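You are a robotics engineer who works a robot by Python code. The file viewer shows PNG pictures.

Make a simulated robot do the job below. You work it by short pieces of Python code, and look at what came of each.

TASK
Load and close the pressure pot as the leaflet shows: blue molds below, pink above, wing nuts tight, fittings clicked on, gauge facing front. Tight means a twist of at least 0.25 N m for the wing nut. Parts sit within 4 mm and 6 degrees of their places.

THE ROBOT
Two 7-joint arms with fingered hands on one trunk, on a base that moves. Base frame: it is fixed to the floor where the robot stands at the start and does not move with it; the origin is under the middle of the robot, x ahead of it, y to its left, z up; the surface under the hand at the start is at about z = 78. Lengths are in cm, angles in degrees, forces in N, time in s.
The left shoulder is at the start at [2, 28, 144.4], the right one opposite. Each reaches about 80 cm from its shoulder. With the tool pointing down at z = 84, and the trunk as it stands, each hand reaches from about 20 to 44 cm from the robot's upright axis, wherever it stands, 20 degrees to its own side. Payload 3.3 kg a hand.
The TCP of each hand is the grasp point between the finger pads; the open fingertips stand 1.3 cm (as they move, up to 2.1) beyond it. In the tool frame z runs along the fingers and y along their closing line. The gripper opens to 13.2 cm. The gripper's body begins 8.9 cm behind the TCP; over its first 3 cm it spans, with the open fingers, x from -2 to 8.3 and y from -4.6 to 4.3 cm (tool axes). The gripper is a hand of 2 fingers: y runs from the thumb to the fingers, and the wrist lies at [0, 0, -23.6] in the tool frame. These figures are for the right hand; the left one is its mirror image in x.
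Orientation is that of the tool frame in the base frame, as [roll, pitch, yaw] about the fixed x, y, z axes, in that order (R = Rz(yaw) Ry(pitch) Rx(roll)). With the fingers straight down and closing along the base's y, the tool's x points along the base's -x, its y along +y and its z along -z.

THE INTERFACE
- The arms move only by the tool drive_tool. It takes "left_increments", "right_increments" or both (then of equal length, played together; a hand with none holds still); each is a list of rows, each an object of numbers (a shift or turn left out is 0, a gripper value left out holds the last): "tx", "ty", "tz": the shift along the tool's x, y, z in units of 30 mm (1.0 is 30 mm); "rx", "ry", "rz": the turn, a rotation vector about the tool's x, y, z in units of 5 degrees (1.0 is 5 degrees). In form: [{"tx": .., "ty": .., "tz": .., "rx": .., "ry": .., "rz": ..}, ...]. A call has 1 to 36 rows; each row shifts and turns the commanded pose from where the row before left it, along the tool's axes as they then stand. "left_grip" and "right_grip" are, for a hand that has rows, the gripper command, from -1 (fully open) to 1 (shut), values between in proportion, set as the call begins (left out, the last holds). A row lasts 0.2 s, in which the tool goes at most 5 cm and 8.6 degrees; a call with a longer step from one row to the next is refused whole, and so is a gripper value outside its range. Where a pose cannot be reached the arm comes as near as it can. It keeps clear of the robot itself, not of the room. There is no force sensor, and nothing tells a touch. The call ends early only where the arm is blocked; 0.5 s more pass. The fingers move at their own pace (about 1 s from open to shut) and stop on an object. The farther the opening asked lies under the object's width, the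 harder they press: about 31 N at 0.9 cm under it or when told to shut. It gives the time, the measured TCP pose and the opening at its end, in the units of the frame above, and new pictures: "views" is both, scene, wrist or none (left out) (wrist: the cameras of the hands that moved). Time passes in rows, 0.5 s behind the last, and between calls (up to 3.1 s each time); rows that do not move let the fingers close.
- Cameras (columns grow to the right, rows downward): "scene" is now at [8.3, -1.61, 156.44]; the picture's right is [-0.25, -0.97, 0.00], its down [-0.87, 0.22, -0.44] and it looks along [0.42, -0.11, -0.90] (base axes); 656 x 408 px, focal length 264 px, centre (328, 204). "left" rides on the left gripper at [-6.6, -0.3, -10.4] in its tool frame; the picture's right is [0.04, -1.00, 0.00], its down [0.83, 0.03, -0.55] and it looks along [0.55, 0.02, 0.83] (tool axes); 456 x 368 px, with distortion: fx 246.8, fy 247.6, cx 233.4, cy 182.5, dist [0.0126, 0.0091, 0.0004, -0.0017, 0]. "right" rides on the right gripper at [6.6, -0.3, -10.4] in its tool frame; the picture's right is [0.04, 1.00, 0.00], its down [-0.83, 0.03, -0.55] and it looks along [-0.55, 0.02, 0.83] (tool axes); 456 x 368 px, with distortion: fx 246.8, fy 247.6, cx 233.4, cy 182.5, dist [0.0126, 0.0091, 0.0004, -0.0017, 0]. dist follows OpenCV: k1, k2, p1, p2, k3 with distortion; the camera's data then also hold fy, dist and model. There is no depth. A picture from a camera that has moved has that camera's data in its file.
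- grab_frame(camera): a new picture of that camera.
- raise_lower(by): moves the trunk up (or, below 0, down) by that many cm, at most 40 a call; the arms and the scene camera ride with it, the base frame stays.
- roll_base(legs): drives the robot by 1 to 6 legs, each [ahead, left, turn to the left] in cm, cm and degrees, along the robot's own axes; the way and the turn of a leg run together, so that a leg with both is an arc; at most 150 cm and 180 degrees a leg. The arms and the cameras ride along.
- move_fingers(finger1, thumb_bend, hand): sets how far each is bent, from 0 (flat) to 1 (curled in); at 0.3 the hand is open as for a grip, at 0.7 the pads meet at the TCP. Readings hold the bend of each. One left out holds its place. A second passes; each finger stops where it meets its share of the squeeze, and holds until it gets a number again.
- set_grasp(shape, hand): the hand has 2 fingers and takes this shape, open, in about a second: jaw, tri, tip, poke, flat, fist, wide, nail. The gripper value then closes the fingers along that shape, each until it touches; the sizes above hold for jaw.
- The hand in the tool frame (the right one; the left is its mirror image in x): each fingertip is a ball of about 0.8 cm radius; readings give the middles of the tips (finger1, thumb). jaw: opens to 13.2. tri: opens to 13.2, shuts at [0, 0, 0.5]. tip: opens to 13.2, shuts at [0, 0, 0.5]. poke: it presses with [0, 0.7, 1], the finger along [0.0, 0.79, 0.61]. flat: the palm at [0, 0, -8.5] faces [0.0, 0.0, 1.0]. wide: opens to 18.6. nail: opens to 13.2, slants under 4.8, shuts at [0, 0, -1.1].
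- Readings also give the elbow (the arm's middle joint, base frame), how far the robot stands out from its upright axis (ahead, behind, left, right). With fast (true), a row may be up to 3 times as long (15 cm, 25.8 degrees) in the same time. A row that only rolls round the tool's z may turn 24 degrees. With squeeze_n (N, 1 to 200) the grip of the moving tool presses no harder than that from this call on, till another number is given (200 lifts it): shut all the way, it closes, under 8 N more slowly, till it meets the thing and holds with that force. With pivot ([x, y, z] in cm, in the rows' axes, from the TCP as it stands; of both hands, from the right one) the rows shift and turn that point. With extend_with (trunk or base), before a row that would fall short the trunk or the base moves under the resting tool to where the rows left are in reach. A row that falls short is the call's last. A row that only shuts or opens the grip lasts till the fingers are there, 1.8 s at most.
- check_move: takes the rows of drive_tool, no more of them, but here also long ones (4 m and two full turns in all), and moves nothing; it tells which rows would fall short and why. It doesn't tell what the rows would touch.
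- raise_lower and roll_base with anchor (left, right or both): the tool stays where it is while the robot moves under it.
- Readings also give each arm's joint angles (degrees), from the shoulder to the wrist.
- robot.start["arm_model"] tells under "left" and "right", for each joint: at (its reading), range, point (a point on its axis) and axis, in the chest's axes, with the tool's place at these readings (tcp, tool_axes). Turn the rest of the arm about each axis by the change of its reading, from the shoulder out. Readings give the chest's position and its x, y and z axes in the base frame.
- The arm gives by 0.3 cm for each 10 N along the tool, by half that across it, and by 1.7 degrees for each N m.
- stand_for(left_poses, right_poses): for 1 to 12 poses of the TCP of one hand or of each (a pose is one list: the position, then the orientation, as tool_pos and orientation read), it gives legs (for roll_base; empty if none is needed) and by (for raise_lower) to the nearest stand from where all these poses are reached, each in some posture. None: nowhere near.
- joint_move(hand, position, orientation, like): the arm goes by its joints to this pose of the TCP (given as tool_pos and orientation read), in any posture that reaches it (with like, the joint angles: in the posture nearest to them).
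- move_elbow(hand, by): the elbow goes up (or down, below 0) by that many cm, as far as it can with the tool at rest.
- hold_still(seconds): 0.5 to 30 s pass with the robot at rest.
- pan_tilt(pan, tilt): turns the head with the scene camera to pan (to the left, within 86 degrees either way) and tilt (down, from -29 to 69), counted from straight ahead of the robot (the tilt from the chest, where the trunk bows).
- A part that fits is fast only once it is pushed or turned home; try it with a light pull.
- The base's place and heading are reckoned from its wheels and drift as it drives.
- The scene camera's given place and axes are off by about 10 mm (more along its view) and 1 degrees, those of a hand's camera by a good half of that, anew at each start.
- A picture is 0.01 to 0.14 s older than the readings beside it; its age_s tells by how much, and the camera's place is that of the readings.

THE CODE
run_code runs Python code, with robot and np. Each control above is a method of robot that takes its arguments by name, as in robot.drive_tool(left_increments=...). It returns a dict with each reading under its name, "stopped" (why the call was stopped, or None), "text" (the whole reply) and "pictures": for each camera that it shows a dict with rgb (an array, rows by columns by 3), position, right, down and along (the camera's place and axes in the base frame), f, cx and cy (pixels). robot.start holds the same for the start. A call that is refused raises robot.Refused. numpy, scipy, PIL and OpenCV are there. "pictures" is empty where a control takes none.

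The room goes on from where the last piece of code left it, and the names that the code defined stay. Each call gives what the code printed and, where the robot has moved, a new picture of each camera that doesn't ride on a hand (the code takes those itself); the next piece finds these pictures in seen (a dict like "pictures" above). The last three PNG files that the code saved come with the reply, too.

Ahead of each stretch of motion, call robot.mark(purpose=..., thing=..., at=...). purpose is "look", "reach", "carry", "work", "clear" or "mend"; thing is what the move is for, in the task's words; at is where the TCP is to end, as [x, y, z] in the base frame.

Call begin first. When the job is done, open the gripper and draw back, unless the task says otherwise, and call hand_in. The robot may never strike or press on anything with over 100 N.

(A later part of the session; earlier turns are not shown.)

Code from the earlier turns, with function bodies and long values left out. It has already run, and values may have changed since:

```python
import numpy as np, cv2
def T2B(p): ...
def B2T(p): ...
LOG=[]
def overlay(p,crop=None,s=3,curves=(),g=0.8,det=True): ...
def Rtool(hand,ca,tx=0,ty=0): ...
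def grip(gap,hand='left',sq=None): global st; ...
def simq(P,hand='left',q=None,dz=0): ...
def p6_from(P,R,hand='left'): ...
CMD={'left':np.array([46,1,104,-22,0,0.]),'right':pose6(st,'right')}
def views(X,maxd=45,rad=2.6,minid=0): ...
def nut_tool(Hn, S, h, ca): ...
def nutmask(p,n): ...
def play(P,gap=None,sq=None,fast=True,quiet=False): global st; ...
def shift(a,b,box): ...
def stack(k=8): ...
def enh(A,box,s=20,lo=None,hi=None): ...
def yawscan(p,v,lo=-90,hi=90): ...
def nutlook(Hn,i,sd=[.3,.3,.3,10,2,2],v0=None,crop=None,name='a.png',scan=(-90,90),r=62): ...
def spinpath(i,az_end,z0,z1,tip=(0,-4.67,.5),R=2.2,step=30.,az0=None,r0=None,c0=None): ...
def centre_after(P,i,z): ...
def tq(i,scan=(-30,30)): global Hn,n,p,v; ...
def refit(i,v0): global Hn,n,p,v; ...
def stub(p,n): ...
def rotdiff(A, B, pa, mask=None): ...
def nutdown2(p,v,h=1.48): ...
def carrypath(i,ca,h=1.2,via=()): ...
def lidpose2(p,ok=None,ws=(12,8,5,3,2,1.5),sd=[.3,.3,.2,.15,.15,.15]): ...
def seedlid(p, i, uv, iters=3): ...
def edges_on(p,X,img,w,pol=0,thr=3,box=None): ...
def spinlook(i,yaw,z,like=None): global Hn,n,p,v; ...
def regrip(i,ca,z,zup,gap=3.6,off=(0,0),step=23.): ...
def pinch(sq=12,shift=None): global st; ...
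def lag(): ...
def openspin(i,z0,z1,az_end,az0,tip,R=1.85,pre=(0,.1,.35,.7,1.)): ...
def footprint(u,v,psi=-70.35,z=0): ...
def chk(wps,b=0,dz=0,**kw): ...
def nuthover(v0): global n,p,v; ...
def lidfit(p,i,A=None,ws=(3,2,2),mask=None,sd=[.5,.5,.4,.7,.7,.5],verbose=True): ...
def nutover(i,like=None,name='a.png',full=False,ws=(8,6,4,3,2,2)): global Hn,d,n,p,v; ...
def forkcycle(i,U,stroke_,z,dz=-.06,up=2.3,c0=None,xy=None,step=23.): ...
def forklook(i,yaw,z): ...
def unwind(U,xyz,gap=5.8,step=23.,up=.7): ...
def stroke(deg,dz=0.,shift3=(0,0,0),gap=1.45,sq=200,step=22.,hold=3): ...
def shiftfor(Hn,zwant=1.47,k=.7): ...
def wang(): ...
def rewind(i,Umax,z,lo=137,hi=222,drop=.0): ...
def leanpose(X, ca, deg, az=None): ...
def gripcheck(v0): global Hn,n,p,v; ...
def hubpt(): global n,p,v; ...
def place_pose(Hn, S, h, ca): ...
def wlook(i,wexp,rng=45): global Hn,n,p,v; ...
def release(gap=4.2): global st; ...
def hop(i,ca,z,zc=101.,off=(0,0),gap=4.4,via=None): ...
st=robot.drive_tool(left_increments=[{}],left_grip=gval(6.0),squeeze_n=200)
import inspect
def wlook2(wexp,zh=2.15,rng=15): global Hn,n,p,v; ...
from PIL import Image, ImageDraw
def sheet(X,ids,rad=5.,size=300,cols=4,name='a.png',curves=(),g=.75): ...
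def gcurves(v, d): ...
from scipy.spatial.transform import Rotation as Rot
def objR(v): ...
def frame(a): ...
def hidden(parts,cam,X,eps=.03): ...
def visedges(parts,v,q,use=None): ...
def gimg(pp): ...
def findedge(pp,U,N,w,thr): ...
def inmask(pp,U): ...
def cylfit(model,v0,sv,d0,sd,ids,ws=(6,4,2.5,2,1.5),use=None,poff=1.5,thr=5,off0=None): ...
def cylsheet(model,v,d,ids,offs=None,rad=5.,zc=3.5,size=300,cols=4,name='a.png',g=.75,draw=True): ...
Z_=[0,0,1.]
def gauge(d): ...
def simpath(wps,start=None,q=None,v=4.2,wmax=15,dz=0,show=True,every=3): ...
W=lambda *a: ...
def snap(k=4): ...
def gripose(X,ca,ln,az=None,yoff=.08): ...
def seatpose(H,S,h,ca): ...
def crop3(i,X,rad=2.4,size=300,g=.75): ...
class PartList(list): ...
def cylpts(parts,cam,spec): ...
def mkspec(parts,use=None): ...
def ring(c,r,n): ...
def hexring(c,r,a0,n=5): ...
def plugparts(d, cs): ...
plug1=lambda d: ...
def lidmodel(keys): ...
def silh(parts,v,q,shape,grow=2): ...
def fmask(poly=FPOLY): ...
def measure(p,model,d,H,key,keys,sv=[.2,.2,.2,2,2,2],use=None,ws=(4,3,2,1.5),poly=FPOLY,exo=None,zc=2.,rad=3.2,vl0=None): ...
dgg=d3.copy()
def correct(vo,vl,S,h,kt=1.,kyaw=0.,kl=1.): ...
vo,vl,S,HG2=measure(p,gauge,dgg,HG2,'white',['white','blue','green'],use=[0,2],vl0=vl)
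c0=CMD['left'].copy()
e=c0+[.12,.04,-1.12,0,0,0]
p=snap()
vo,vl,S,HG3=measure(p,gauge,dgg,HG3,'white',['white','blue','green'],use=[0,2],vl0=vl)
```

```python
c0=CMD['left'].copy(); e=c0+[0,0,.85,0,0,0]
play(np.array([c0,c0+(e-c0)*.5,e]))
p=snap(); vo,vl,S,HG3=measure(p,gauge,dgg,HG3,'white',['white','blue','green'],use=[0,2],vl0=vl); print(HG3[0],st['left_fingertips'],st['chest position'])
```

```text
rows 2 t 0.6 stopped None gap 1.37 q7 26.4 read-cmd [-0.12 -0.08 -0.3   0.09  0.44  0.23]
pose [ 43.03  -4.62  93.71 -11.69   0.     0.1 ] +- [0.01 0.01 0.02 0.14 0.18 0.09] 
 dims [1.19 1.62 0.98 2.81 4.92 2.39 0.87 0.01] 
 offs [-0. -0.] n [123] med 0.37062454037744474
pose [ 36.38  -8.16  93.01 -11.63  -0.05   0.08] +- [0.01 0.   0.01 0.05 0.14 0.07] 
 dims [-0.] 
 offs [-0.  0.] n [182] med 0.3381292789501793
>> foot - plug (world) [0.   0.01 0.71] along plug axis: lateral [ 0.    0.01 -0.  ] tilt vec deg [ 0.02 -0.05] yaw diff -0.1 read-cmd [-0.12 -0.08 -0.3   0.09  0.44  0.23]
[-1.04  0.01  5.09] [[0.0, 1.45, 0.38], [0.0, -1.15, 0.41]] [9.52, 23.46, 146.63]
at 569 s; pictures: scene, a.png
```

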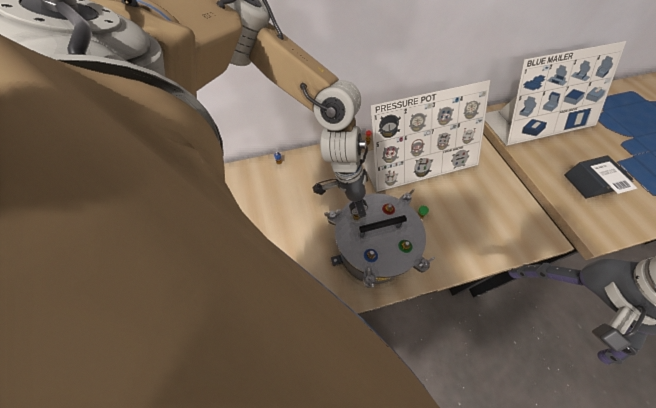

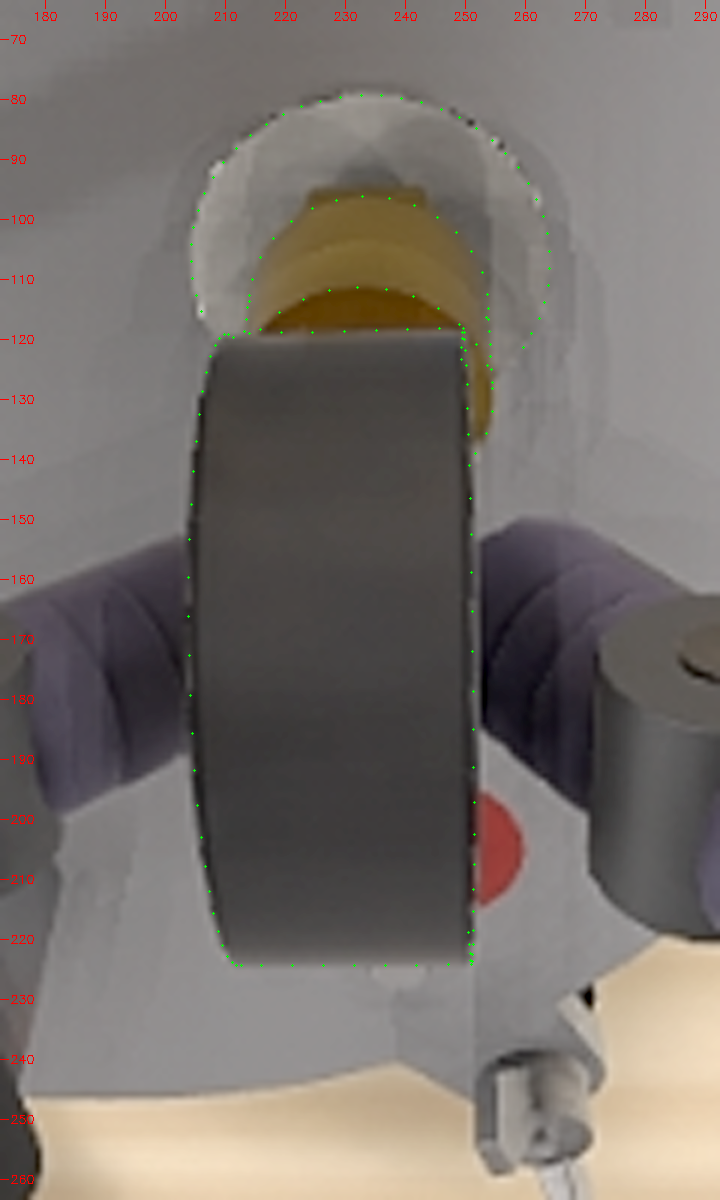

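```python
c0=CMD['left'].copy(); e=c0+[0,0,.25,0,0,0]
play(np.array([c0,e]))
p=snap(); vo,vl,S,HG3=measure(p,gauge,dgg,HG3,'white',['white','blue','green'],use=[0,2],vl0=vl); print(HG3[0],st['left_fingertips'],st['chest position'])
```

```text
rows 1 t 0.8 stopped None gap 1.37 q7 27.0 read-cmd [-0.04 -0.11 -0.06  0.11  0.2   0.07]
pose [ 43.11  -4.59  94.38 -11.59   0.06   0.76] +- [0.01 0.01 0.02 0.15 0.19 0.08] 
 dims [1.19 1.62 0.98 2.81 4.92 2.39 0.87 0.01] 
 offs [-0. -0.] n [119] med 0.3541828950102154
pose [ 36.49  -8.17  92.95 -11.62   0.01   0.14] +- [0.01 0.   0.01 0.05 0.14 0.06] 
 dims [0.] 
 offs [-0.  0.] n [190] med 0.3221394618114489
>> foot - plug (world) [-0.03  0.04  1.45] along plug axis: lateral [-0.04  0.04  0.  ] tilt vec deg [ 0.62 -0.06] yaw diff 0.0 read-cmd [-0.04 -0.11 -0.06  0.11  0.2   0.07]
[-1.03  0.05  5.05] [[0.0, 1.45, 0.38], [0.0, -1.15, 0.41]] [9.45, 23.54, 146.53]
at 570 s; pictures: scene, a.png
```

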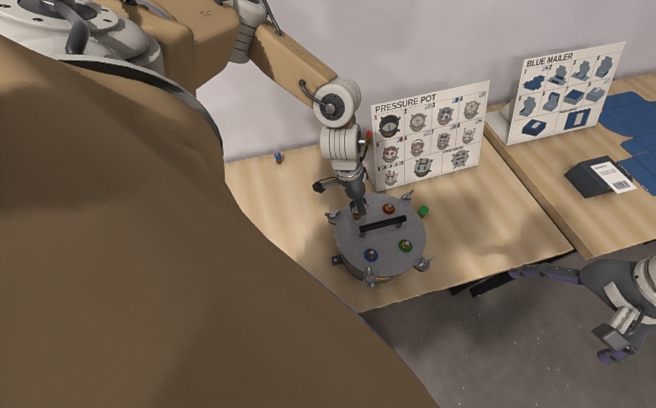

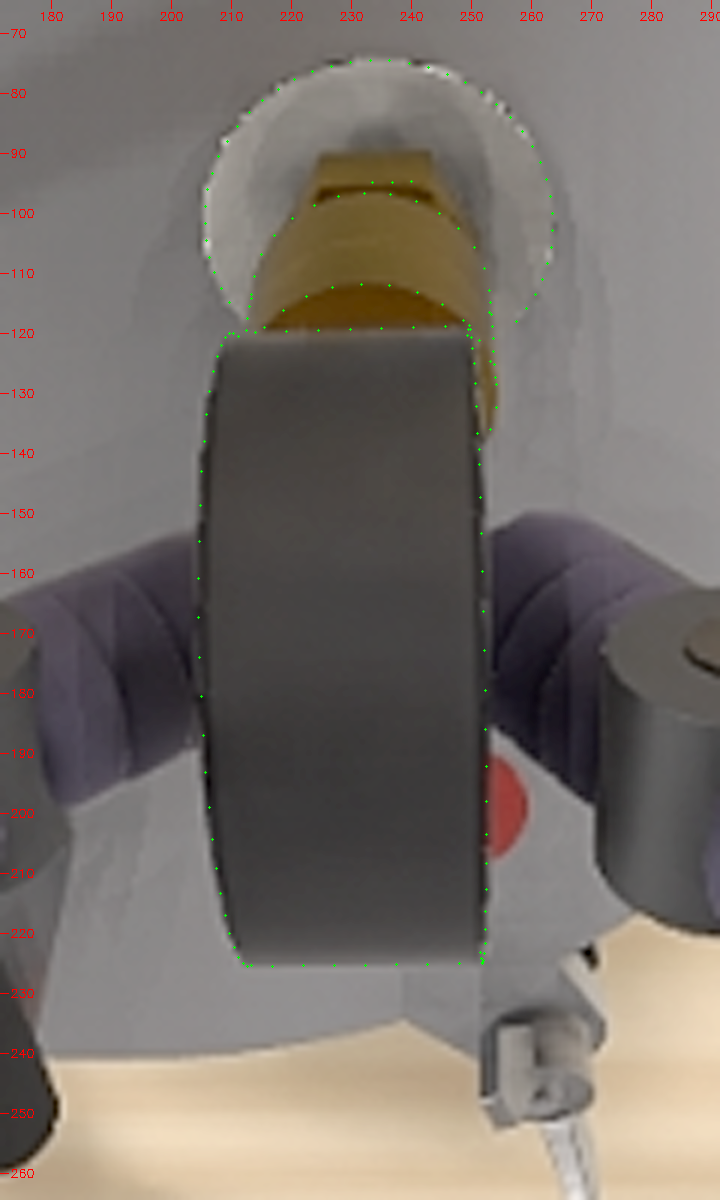

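```python
robot.mark(purpose='mend',thing='gauge',at=[43.3,-4.5,98.5])
c0=CMD['left'].copy(); e=c0+[-.03,0,1.15,0,0,0]
play(np.array([c0,c0+(e-c0)*.5,e]))
p=snap(); vo,vl,S,HG3=measure(p,gauge,dgg,HG3,'white',['white','blue','green'],use=[0,2],vl0=vl); print(HG3[0],st['left_fingertips'],st['chest position'])
```

```text
rows 2 t 1.2 stopped None gap 1.37 q7 28.7 read-cmd [ 0.1  -0.1   0.1   0.11  0.1   0.09]
pose [ 43.19  -4.73  95.58 -11.53   0.38   0.75] +- [0.01 0.01 0.02 0.15 0.18 0.09] 
 dims [1.19 1.62 0.98 2.81 4.92 2.39 0.87 0.01] 
 offs [-0. -0.] n [119] med 0.38873012997418094
pose [ 36.51  -8.3   92.99 -11.67   0.07   0.09] +- [0.01 0.   0.01 0.04 0.13 0.06] 
 dims [-0.] 
 offs [-0.  0.] n [216] med 0.3314331117006146
>> foot - plug (world) [0.03 0.04 2.59] along plug axis: lateral [0.02 0.05 0.  ] tilt vec deg [ 0.66 -0.31] yaw diff 0.1 read-cmd [ 0.1  -0.1   0.1   0.11  0.1   0.09]
[-1.06  0.05  5.03] [[0.0, 1.45, 0.38], [0.0, -1.15, 0.41]] [9.44, 23.55, 146.53]
at 571 s; pictures: scene, a.png
```

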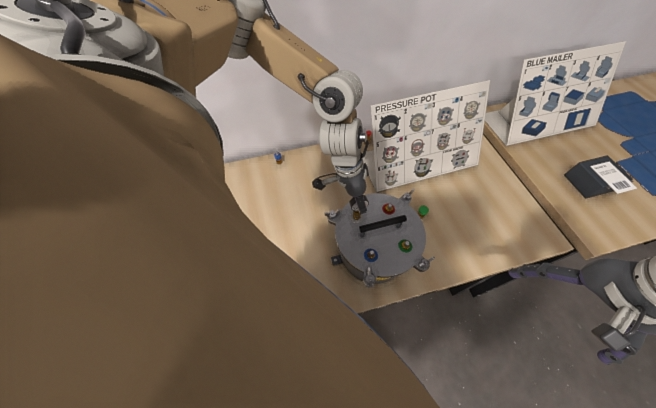

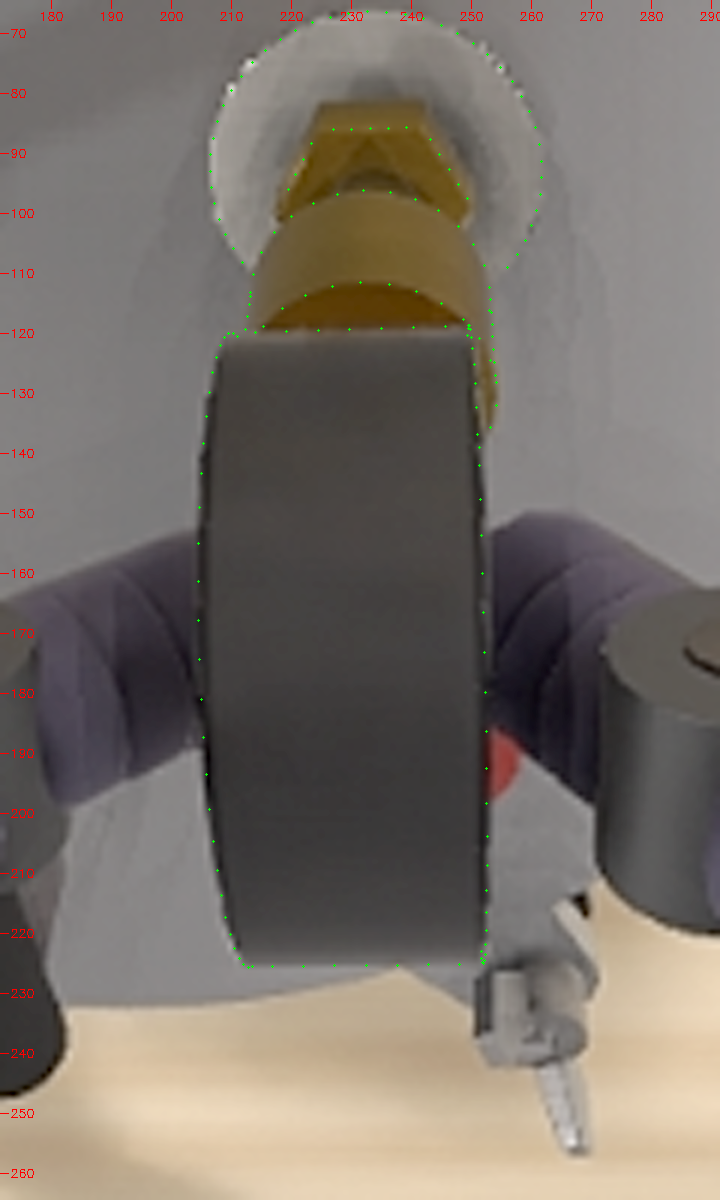

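```python
c0=CMD['left'].copy(); e=c0+[.02,-.01,-2.37,0,0,0]
play(np.array([c0+(e-c0)*f for f in(0,.14,.34,.56,.76,.91,1)]))
p=snap(); vo,vl,S,HG3=measure(p,gauge,dgg,HG3,'white',['white','blue','green'],use=[0,2],vl0=vl); print(HG3[0],st['left_fingertips'],st['chest position'])
```

```text
rows 6 t 1.5 stopped None gap 1.43 q7 25.8 read-cmd [-0.14 -0.12  0.5   0.19 -0.08  0.21]
pose [ 43.17  -4.67  93.67 -11.68  -0.15   0.12] +- [0.01 0.01 0.01 0.15 0.19 0.09] 
 dims [1.19 1.62 0.98 2.81 4.92 2.39 0.87 0.01] 
 offs [-0.  0.] n [122] med 0.38914055488937493
pose [ 36.53  -8.22  92.95 -11.48  -0.05   0.08] +- [0.01 0.   0.01 0.05 0.13 0.07] 
 dims [0.] 
 offs [-0.  0.] n [182] med 0.3745313562179492
>> foot - plug (world) [-0.    0.    0.73] along plug axis: lateral [-0.  0.  0.] tilt vec deg [0.03 0.09] yaw diff -0.2 read-cmd [-0.14 -0.12  0.5   0.19 -0.08  0.21]
[-1.05  0.02  4.91] [[0.0, 1.45, 0.38], [0.0, -1.15, 0.41]] [9.32, 23.78, 146.53]
at 573 s; pictures: scene, a.png
```

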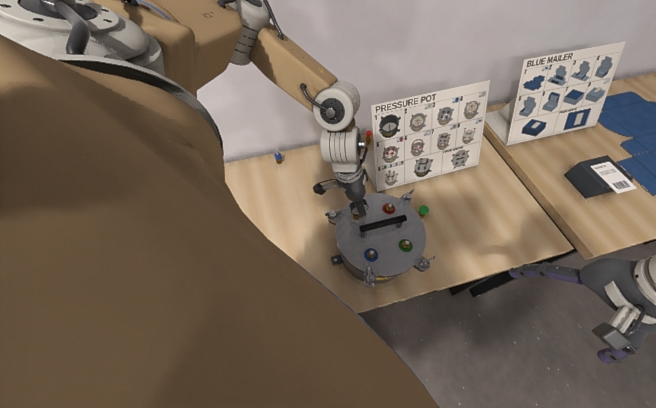

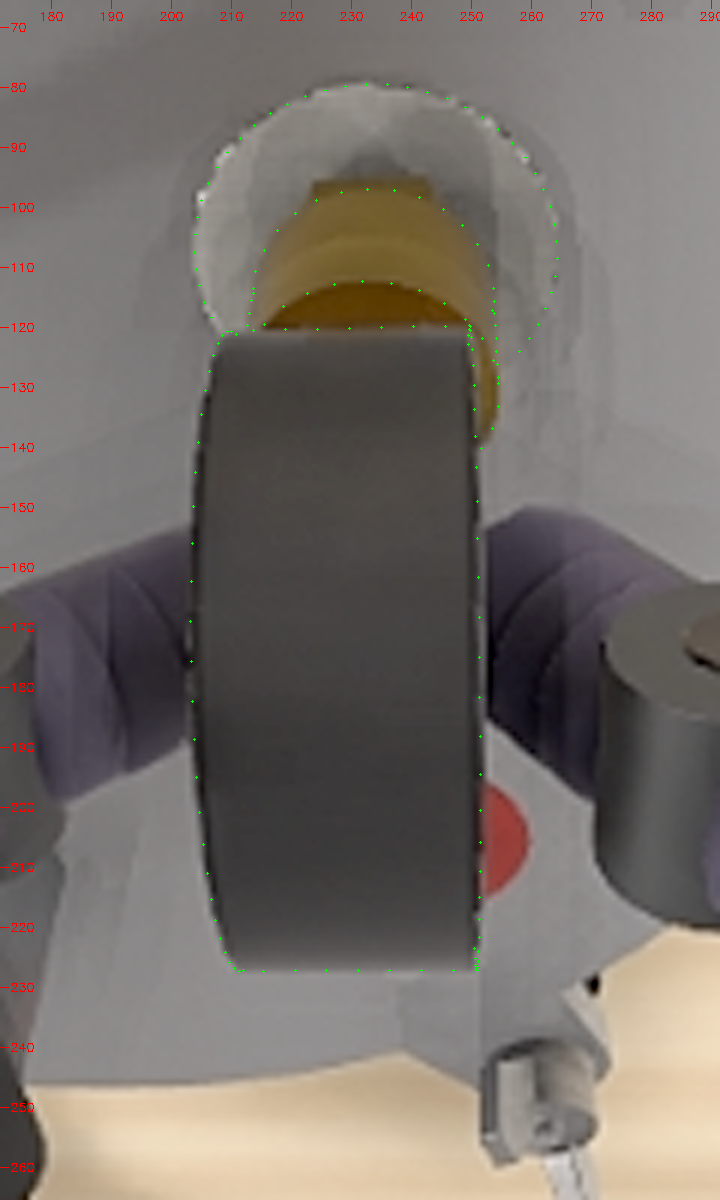

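```python
robot.mark(purpose='work',thing='gauge',at=[43.3,-4.5,99.1])
c0=CMD['left'].copy(); e=c0+[0,0,.80,0,0,0]
play(np.array([c0,c0+(e-c0)*.55,e]))
p=snap(); vo,vl,S,HG3=measure(p,gauge,dgg,HG3,'white',['white','blue','green'],use=[0,2],vl0=vl); print(HG3[0],st['left_fingertips'],st['chest position'])
```

```text
rows 2 t 0.7 stopped None gap 1.36 q7 26.3 read-cmd [-0.02 -0.08 -0.3   0.2   0.11  0.17]
pose [ 43.    -4.58  93.77 -11.72   0.01   0.05] +- [0.01 0.01 0.02 0.14 0.19 0.09] 
 dims [1.19 1.62 0.98 2.81 4.92 2.39 0.87 0.01] 
 offs [ 0. -0.] n [124] med 0.4325437343893981
pose [ 36.34  -8.11  93.08 -11.54   0.01   0.14] +- [0.01 0.   0.01 0.05 0.14 0.07] 
 dims [-0.] 
 offs [-0.  0.] n [180] med 0.3490526051908594
>> foot - plug (world) [ 0.01 -0.01  0.71] along plug axis: lateral [ 0.01 -0.01 -0.  ] tilt vec deg [-0.09 -0.01] yaw diff -0.2 read-cmd [-0.02 -0.08 -0.3   0.2   0.11  0.17]
[-1.03  0.01  5.09] [[0.0, 1.45, 0.38], [0.0, -1.15, 0.41]] [9.45, 23.51, 146.42]
at 573 s; pictures: scene, a.png
```

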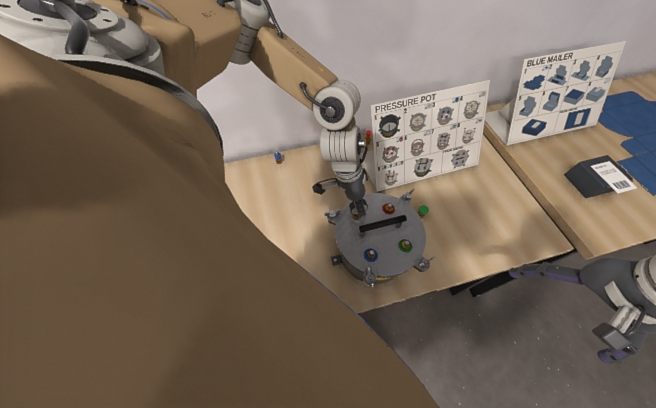

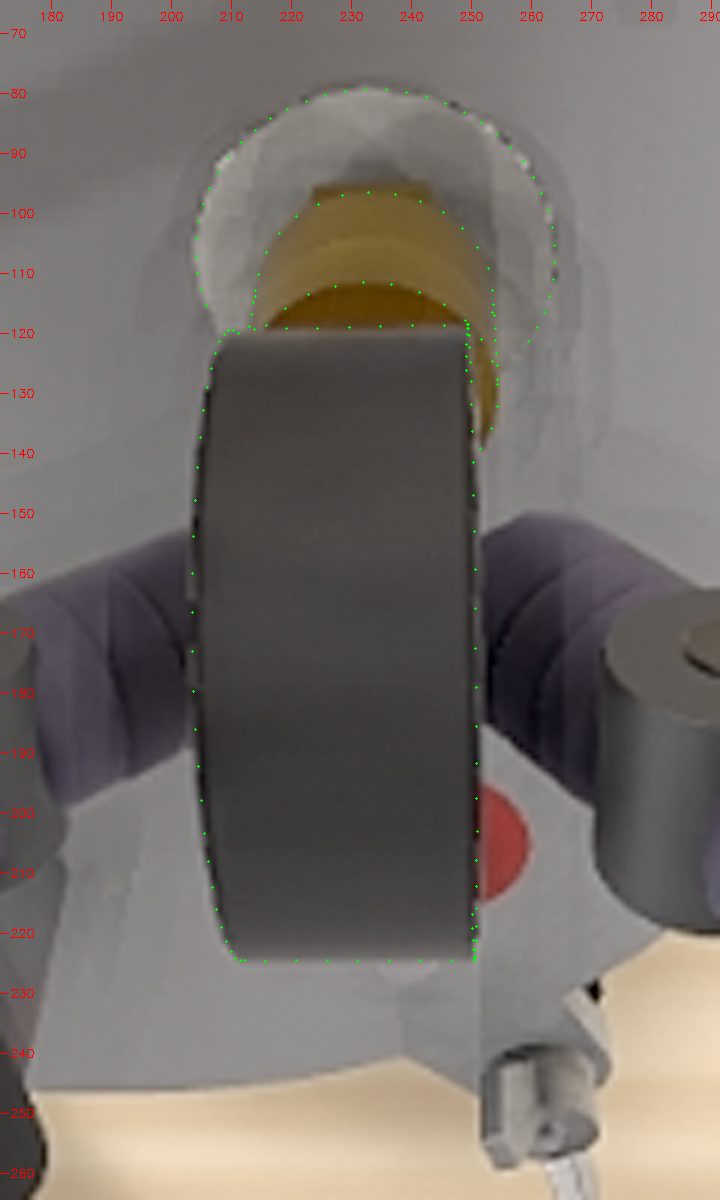

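```python
robot.mark(purpose='clear',thing='gauge',at=[43.3,-4.0,104.])
grip(4.4,sq=200)
p=snap(); Hx=(HG3[0],HG3[1]); vo,vl,S,_=measure(p,gauge,dgg,Hx,'white',['white','blue','green'],use=[0,2],vl0=vl,sv=[.3,.3,.3,2,2,2],poly=[(0,368),(0,250),(20,215),(110,165),(188,148),(190,368),(280,368),(280,146),(350,160),(456,205),(456,368)])
FX={'blue':np.array([84.6,4.8,81.]),'green':np.array([39.9,-29.6,80.5]),'red':np.array([77.4,-31.2,81.])}
for k in FX:
    V=views(FX[k],75); print(k,[(round(d),i) for d,i,u in V[:40]])
```

```text
t=574.5 left [ 43.38  -4.56  99.2   78.41 -11.93   5.06] gap 4.49 tips [[-0.03, 3.09, 0.6], [-0.06, -3.08, 0.37]] q [68.5, 53.2, -107.2, 109.8, -47.2, -27.4, 26.6] elbow [61.38, 11.47, 139.0] chest z 146.57 
pose [ 43.2   -4.74  93.64 -11.54  -0.15   0.1 ] +- [0.01 0.01 0.02 0.14 0.19 0.09] 
 dims [1.19 1.62 0.98 2.81 4.92 2.39 0.87 0.01] 
 offs [-0. -0.] n [124] med 0.47270113500747946
pose [ 36.56  -8.28  92.93 -11.36  -0.09   0.18] +- [0.01 0.   0.01 0.04 0.06 0.06] 
 dims [-0.] 
 offs [0. 0.] n [198] med 0.35362905534723915
>> foot - plug (world) [ 0.   -0.02  0.73] along plug axis: lateral [-0.   -0.02  0.  ] tilt vec deg [-0.08  0.06] yaw diff -0.2 read-cmd [-0.01 -0.14  0.11  0.2   0.02  0.19]
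blue [(16, 63), (19, 32), (19, 33), (22, 31), (48, 235), (48, 236), (48, 225), (49, 223), (50, 221), (51, 216), (52, 215), (56, 30), (56, 81), (60, 171), (60, 159), (60, 170), (60, 168), (61, 160), (61, 158), (61, 149), (61, 150), (61, 148), (61, 83), (62, 147), (68, 200), (70, 203), (72, 247), (73, 116)]
green [(13, 109), (14, 111), (15, 107), (17, 57), (17, 56), (19, 113), (22, 105), (25, 47), (25, 42), (25, 46), (25, 160), (25, 164), (25, 165), (26, 149), (26, 150), (26, 40), (26, 158), (26, 148), (27, 154), (27, 156), (27, 163), (28, 265), (28, 266), (28, 147), (28, 263), (28, 264), (28, 162), (28, 161), (29, 151), (29, 116), (29, 153), (29, 152), (30, 261), (31, 142), (31, 146), (32, 53), (34, 36), (34, 75), (34, 260), (35, 12)]
red [(30, 51), (30, 50), (32, 49), (46, 159), (48, 160), (48, 158), (48, 149), (48, 150), (48, 156), (49, 40), (54, 219), (54, 220), (54, 218), (55, 217), (56, 225), (63, 62), (66, 242), (67, 183), (67, 179), (67, 178), (68, 176), (68, 177), (71, 276)]
at 575 s; pictures: scene, a.png
```

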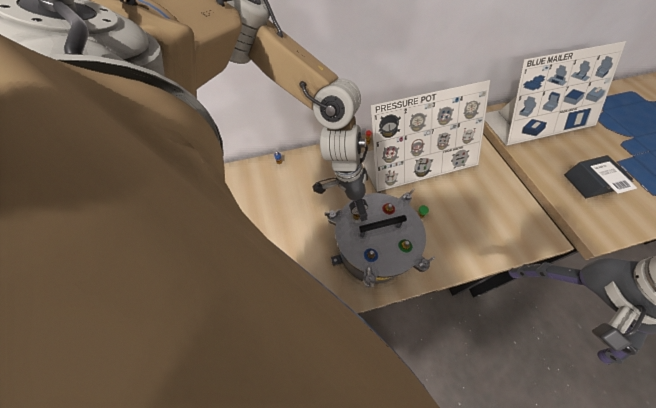

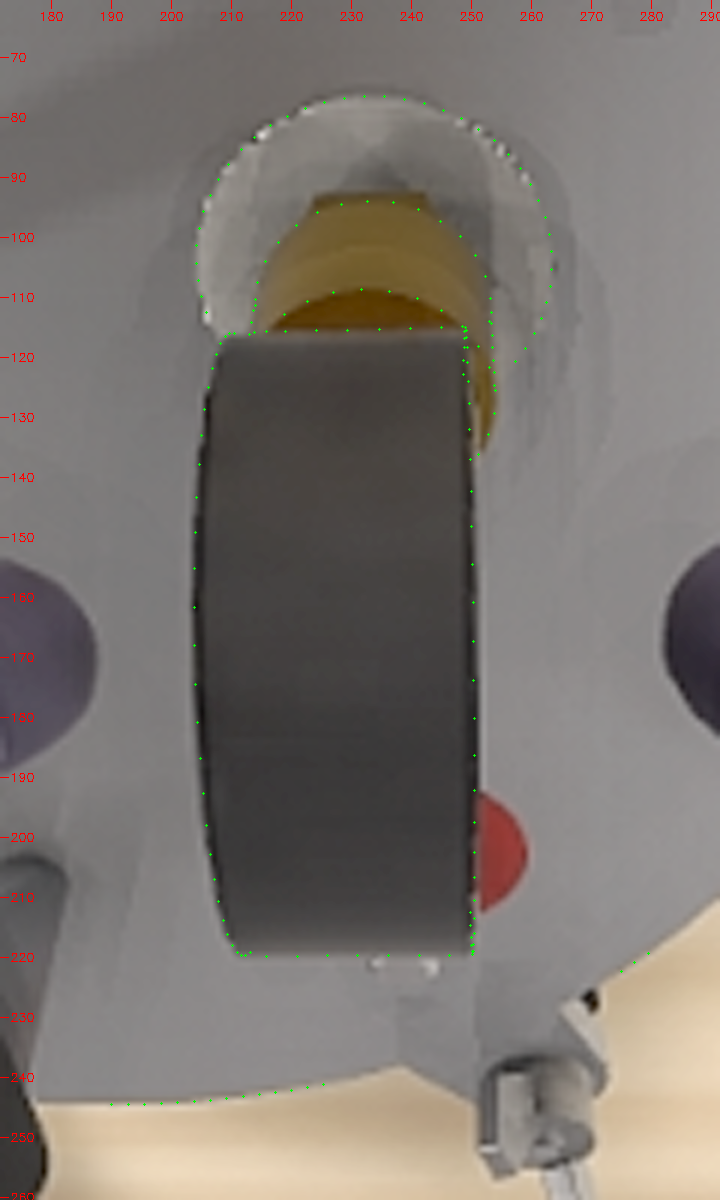

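```python
sheet(FX['blue'],[63,32,31,235,225,221,30,171],rad=5,name='a.png')
sheet(FX['green'],[109,111,107,57,113,47,160,265],rad=4,name='b.png')
sheet(FX['red'],[51,50,49,159,160,219,62,40],rad=5,name='c.png')
```

```text
at 575 s; pictures: a.png, b.png, c.png
```

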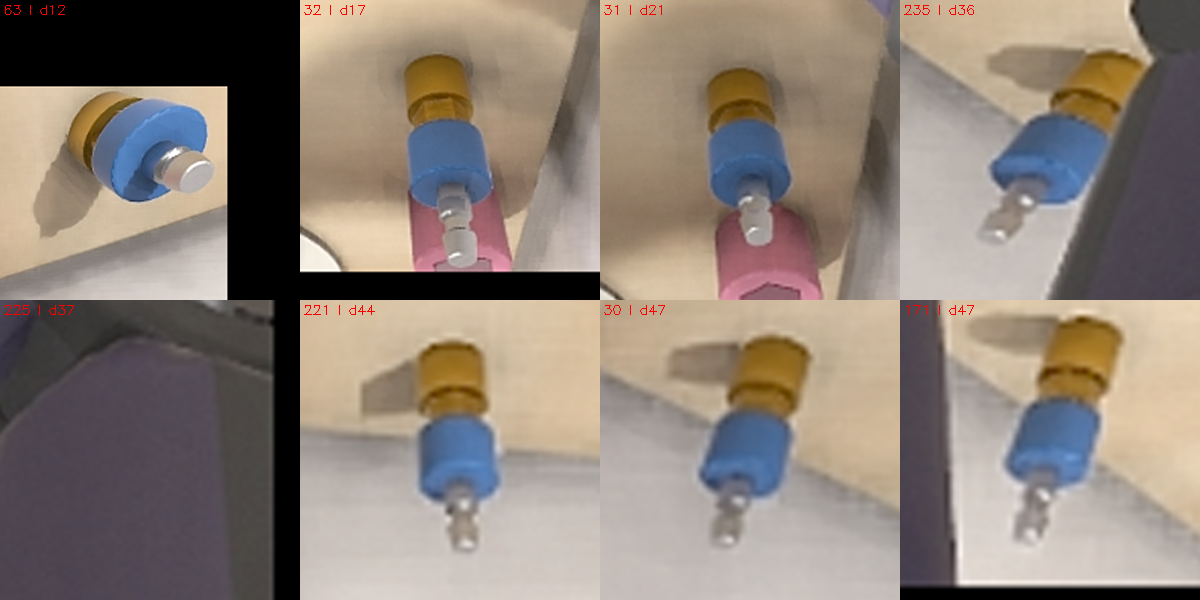

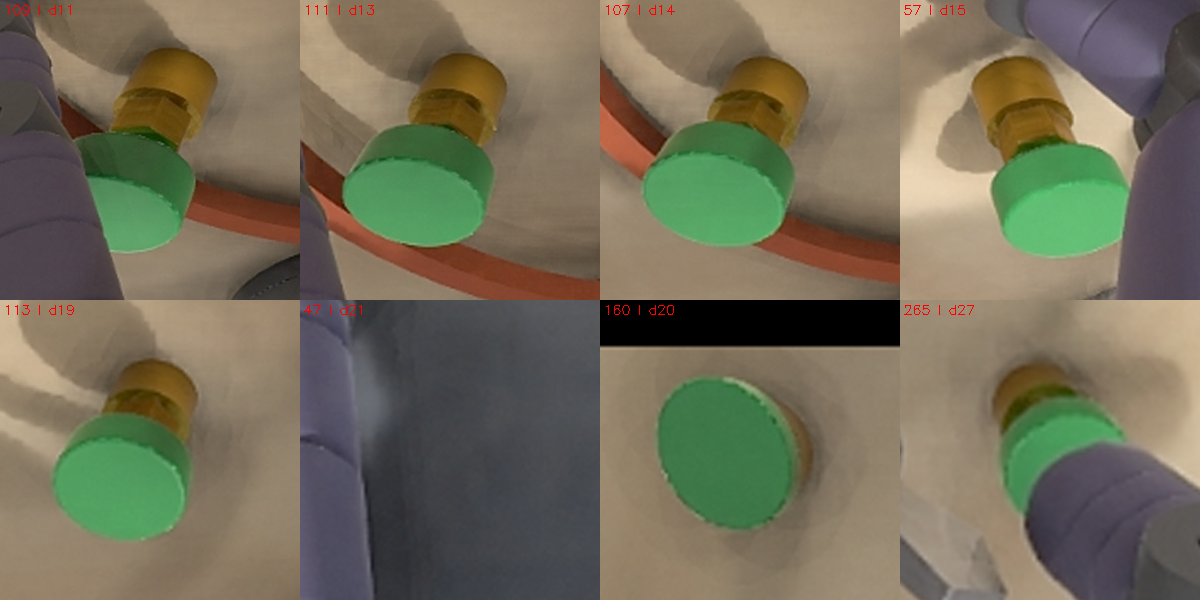

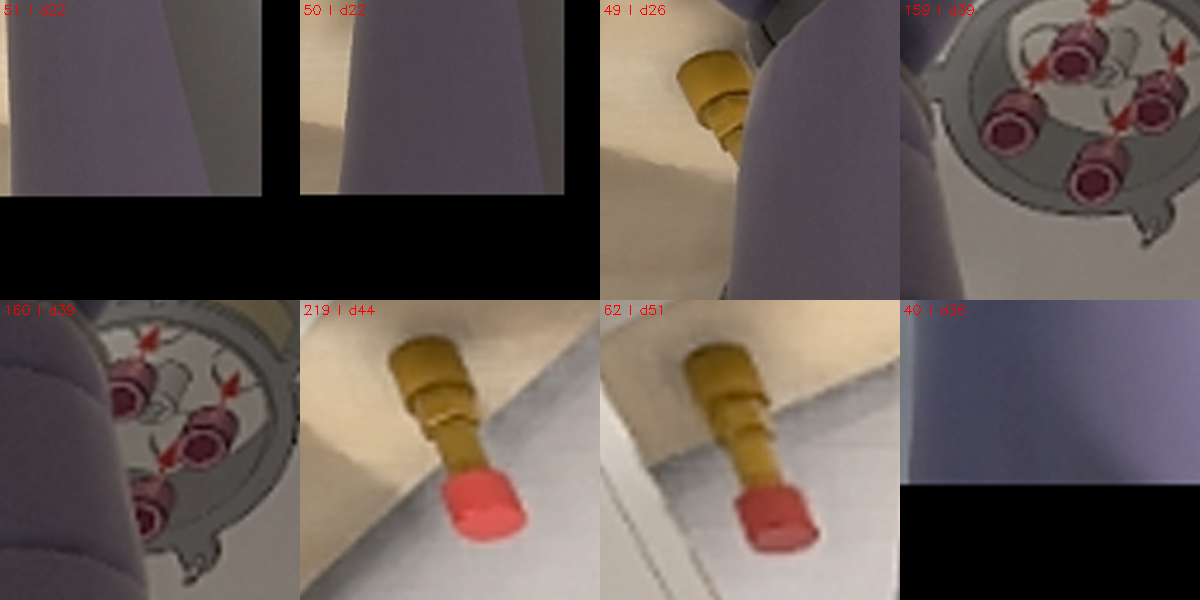

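```python
def stackm(rs,zs): return [([0,0,(a+b)/2],Z_,r,(b-a)/2) for r,(a,b) in zip(rs,zs)]
def blue(d):
    P=PartList(stackm([1.19,.95,d[0],d[3]],[(0,1.62),(1.62,d[1]),(d[1],d[2]),(d[2],d[4])])); P.use=[0,2,3]; P.drop=[(3,0)]; return P
def green(d):
    P=PartList(stackm([1.19,.95,.6,d[0]],[(0,1.62),(1.62,2.8),(2.8,d[1]),(d[1],d[2])])); P.use=[0,3]; return P
green.mag=1
def red(d):
    P=PartList(stackm([1.19,.95,d[3],d[0]],[(0,1.62),(1.62,2.8),(2.8,d[1]),(d[1],d[2])])); P.use=[0,2,3]; P.drop=[(2,0),(2,1)]; return P
ids=[63,32,31,221,30,171]
vb,db,ob=cylfit(blue,np.r_[84.7,4.6,78.,0,0,0],[.5,.5,.08,.01,.01,.01],np.array([1.3,2.8,4.7,.5,7.]),[.15,.3,.3,.1,.4],ids,ws=(6,4,3,2,1.5,1.5),poff=2)
cylsheet(blue,vb,db,ids,ob,cols=3,size=380,name='a.png')
ids=[111,107,57,113,160,109]
vgr,dgr,ogr=cylfit(green,np.r_[39.9,-29.6,78.,0,0,0],[.5,.5,.08,.01,.01,.01],np.array([1.6,3.6,4.7]),[.15,.3,.3],ids,ws=(8,6,4,3,2,1.5,1.5),poff=2)
cylsheet(green,vgr,dgr,ids,ogr,cols=3,size=380,name='b.png',rad=4,zc=2.5)
ids=[219,62,49,218,217,220]
vr,dr,orr=cylfit(red,np.r_[77.4,-31.2,78.,0,0,0],[.8,.8,.08,.01,.01,.01],np.array([1.1,4.9,6.1,.7]),[.15,.5,.5,.1],ids,ws=(5,4,3,2,1.5,1.5),poff=1.5)
cylsheet(red,vr,dr,ids,orr,cols=3,size=380,name='c.png')
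```

```text
pose [84.39  4.58 77.83 -0.   -0.    0.  ] +- [0.03 0.03 0.04 0.01 0.01 0.01] 
 dims [1.27 2.64 4.94 0.45 7.09] 
 offs [-1.3  1.   0.7  0.5  0.7  0.8  2.4  1.1  0.4  0.5  1.1 -1.7] n [104, 115, 124, 120, 119, 122] med 0.4427861380691373
pose [ 40.04 -29.78  77.87   0.    -0.    -0.  ] +- [0.03 0.02 0.03 0.01 0.01 0.01] 
 dims [1.57 3.36 4.42] 
 offs [-1.3  0.7 -1.1  1.5 -3.   0.9 -2.5  0.6  1.2  0.2  0.   0.8] n [119, 119, 114, 116, 90, 95] med 0.5477111566455883
pose [ 77.58 -31.38  77.84  -0.    -0.     0.  ] +- [0.11 0.16 0.07 0.01 0.01 0.01] 
 dims [1.08 4.49 5.58 0.68] 
 offs [ 1.1 -1.4  0.4  0.5 -0.4  0.2  0.8 -0.4 -0.  -0.   1.1 -1.4] n [116, 117, 59, 116, 0, 116] med 0.24457722600230336
at 575 s; pictures: a.png, b.png, c.png
```

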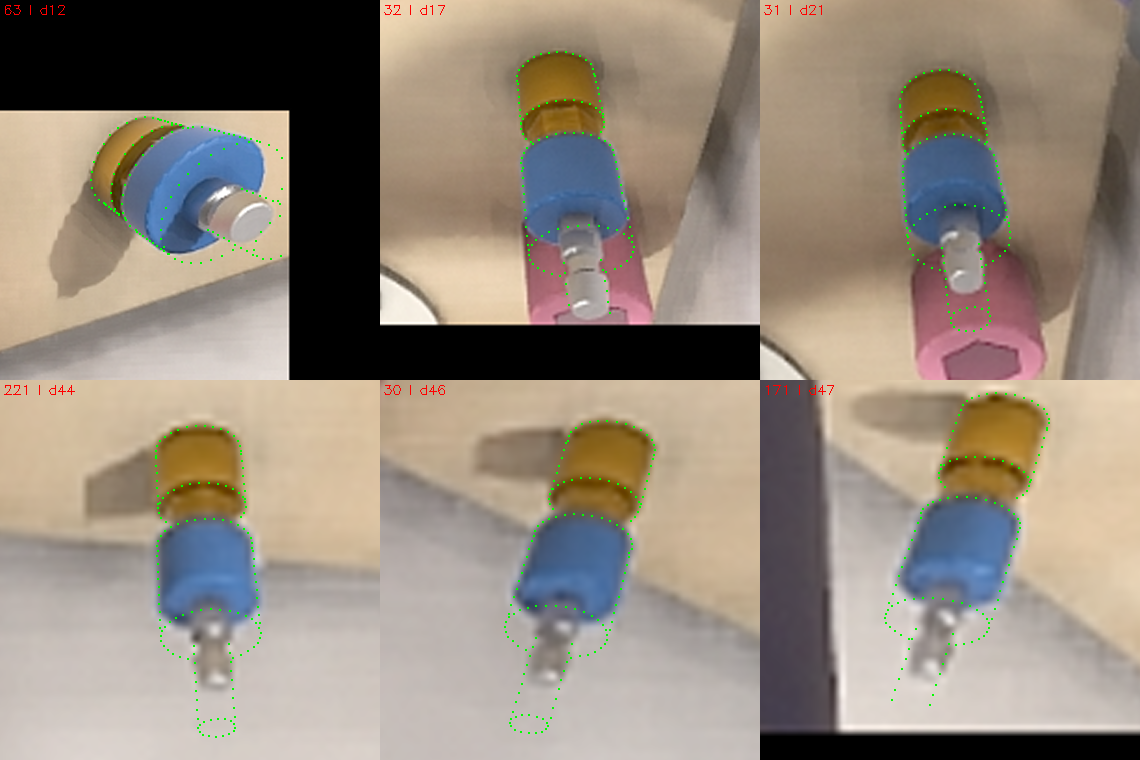

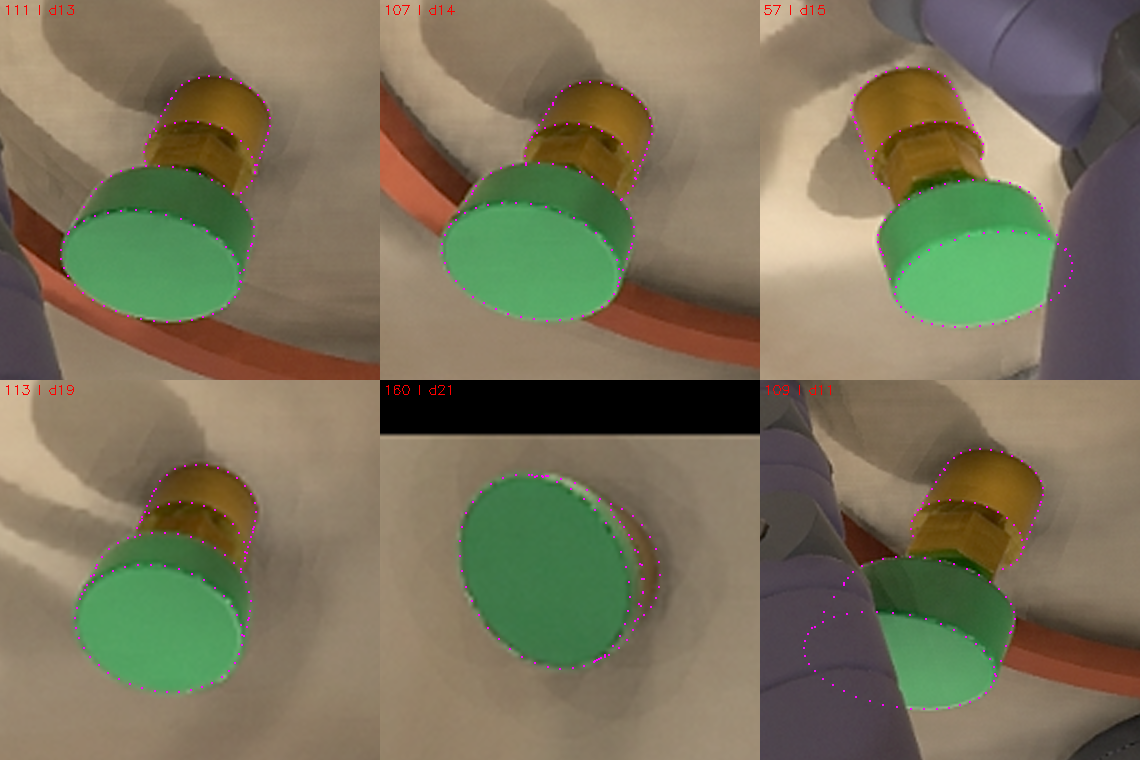

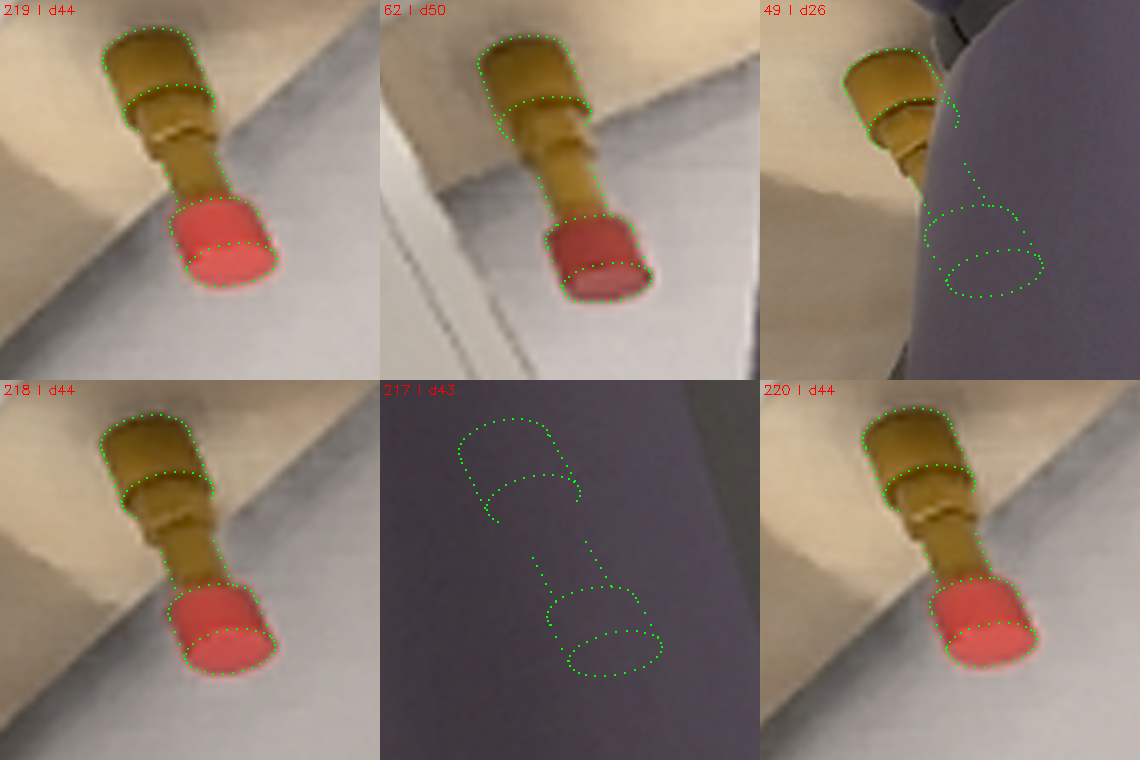

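```python
ids=[63,32,31,221,30,171]
vb,db,ob=cylfit(blue,np.r_[84.4,4.6,77.9,0,0,0],[.5,.5,.08,.01,.01,.01],np.array([1.28,2.64,4.2,.47,6.05]),[.15,.3,.3,.1,.4],ids,ws=(4,3,2,1.5,1.5),poff=2)
cylsheet(blue,vb,db,ids,ob,cols=3,size=380,name='a.png')
print(B2T(vb[:3]),B2T(vgr[:3]),B2T(vr[:3]))
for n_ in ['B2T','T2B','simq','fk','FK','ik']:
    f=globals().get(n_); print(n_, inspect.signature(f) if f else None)
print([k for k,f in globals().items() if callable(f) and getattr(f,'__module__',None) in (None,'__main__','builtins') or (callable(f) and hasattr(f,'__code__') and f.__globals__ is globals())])
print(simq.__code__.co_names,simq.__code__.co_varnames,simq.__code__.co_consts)
```

```text
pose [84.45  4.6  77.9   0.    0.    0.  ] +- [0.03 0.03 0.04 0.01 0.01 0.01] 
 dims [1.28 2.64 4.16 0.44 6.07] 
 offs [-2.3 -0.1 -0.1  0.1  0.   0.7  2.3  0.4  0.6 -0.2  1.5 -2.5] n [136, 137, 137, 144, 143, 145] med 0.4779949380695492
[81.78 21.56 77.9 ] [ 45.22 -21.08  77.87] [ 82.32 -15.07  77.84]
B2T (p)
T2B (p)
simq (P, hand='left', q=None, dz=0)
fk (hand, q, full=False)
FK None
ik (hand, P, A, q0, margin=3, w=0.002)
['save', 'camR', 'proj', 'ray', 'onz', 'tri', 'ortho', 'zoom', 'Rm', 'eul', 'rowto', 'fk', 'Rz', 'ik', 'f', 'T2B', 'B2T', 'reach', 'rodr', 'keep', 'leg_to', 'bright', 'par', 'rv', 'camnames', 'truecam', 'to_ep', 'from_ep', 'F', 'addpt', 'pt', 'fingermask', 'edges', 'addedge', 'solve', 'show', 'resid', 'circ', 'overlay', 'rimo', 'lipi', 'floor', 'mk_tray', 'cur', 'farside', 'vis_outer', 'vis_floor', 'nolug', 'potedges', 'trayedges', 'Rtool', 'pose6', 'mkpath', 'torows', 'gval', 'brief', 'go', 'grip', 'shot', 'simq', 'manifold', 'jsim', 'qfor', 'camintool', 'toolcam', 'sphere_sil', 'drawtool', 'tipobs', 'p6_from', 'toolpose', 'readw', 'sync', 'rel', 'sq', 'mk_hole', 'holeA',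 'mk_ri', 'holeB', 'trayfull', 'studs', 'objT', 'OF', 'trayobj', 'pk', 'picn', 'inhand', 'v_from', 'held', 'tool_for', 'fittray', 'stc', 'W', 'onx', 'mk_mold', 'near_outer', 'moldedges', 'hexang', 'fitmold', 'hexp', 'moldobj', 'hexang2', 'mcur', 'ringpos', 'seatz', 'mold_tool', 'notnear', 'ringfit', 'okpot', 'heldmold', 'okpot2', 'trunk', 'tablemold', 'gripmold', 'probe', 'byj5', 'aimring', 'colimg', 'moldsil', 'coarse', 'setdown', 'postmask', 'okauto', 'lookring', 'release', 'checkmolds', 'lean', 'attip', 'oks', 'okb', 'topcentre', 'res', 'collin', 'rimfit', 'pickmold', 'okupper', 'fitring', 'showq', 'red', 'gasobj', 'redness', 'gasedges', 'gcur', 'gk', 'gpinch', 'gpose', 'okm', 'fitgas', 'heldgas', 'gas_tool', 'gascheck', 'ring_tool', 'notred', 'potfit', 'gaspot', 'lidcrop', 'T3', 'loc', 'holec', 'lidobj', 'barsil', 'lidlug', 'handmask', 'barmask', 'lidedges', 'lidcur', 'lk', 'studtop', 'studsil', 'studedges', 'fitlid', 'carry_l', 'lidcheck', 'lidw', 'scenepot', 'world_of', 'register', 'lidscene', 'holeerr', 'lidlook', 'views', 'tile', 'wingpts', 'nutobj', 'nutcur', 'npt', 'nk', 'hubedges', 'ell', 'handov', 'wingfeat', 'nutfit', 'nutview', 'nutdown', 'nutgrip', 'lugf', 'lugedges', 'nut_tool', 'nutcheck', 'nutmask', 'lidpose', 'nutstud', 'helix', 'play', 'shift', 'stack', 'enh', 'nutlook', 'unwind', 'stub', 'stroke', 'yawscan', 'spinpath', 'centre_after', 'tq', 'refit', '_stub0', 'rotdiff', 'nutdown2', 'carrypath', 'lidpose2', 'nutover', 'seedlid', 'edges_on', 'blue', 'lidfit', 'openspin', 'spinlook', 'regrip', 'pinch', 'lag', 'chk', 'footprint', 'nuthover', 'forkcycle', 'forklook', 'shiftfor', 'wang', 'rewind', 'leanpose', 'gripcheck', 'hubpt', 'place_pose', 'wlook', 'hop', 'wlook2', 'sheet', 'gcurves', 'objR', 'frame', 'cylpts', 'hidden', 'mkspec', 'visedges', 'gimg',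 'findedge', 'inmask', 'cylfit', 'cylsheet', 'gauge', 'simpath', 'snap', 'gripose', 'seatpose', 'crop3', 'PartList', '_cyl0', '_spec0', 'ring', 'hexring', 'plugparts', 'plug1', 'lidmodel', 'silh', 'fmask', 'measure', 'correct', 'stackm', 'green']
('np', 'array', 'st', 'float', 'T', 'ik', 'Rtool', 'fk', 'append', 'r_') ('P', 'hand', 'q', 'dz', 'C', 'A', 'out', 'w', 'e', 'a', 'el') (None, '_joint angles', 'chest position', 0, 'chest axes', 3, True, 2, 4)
at 575 s; pictures: a.png
```

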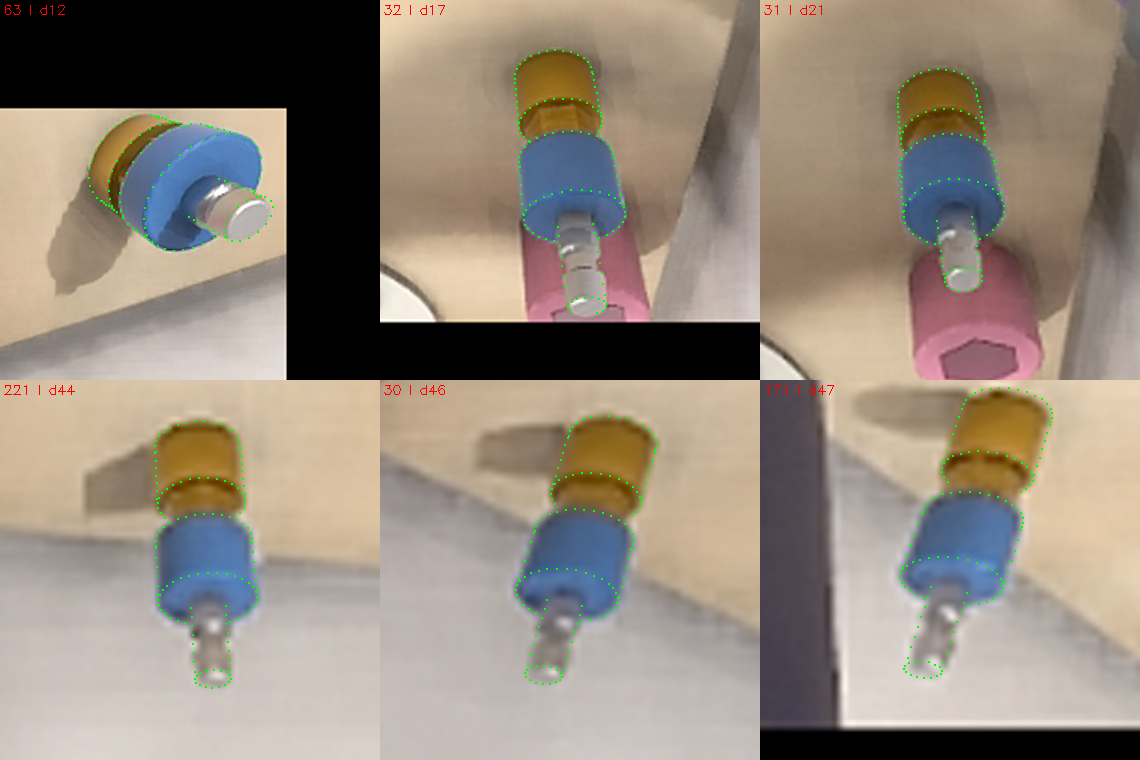

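```python
def Tb(u,v,z): return T2B(np.array([u,v,z],float))
def seg(a,b,n=40): return np.array([Tb(*(np.array(a)+(np.array(b)-np.array(a))*f)) for f in np.linspace(0,1,n)])
LF=[seg((59,-10,78),(73.5,-10,104.4)),seg((59,-10,78),(77,-10,78)),seg((73.5,-10,104.4),(73.5,-52,104.4)),seg((77,-10,78),(77,-52,78)),seg((86.65,30,78),(86.65,-50,78),80)]
ims=[]
for i in(219,62,49,282):
    ims.append(np.array(overlay(LOG[i],None,1.5,curves=LF,g=.8,det=False)) if True else 0)
print([a.shape for a in ims])
Image.fromarray(np.vstack([np.hstack(ims[:2]),np.hstack(ims[2:])])).save('a.png')
```

```text
[(552, 684, 3), (552, 684, 3), (552, 684, 3), (552, 684, 3)]
at 575 s; pictures: a.png
```

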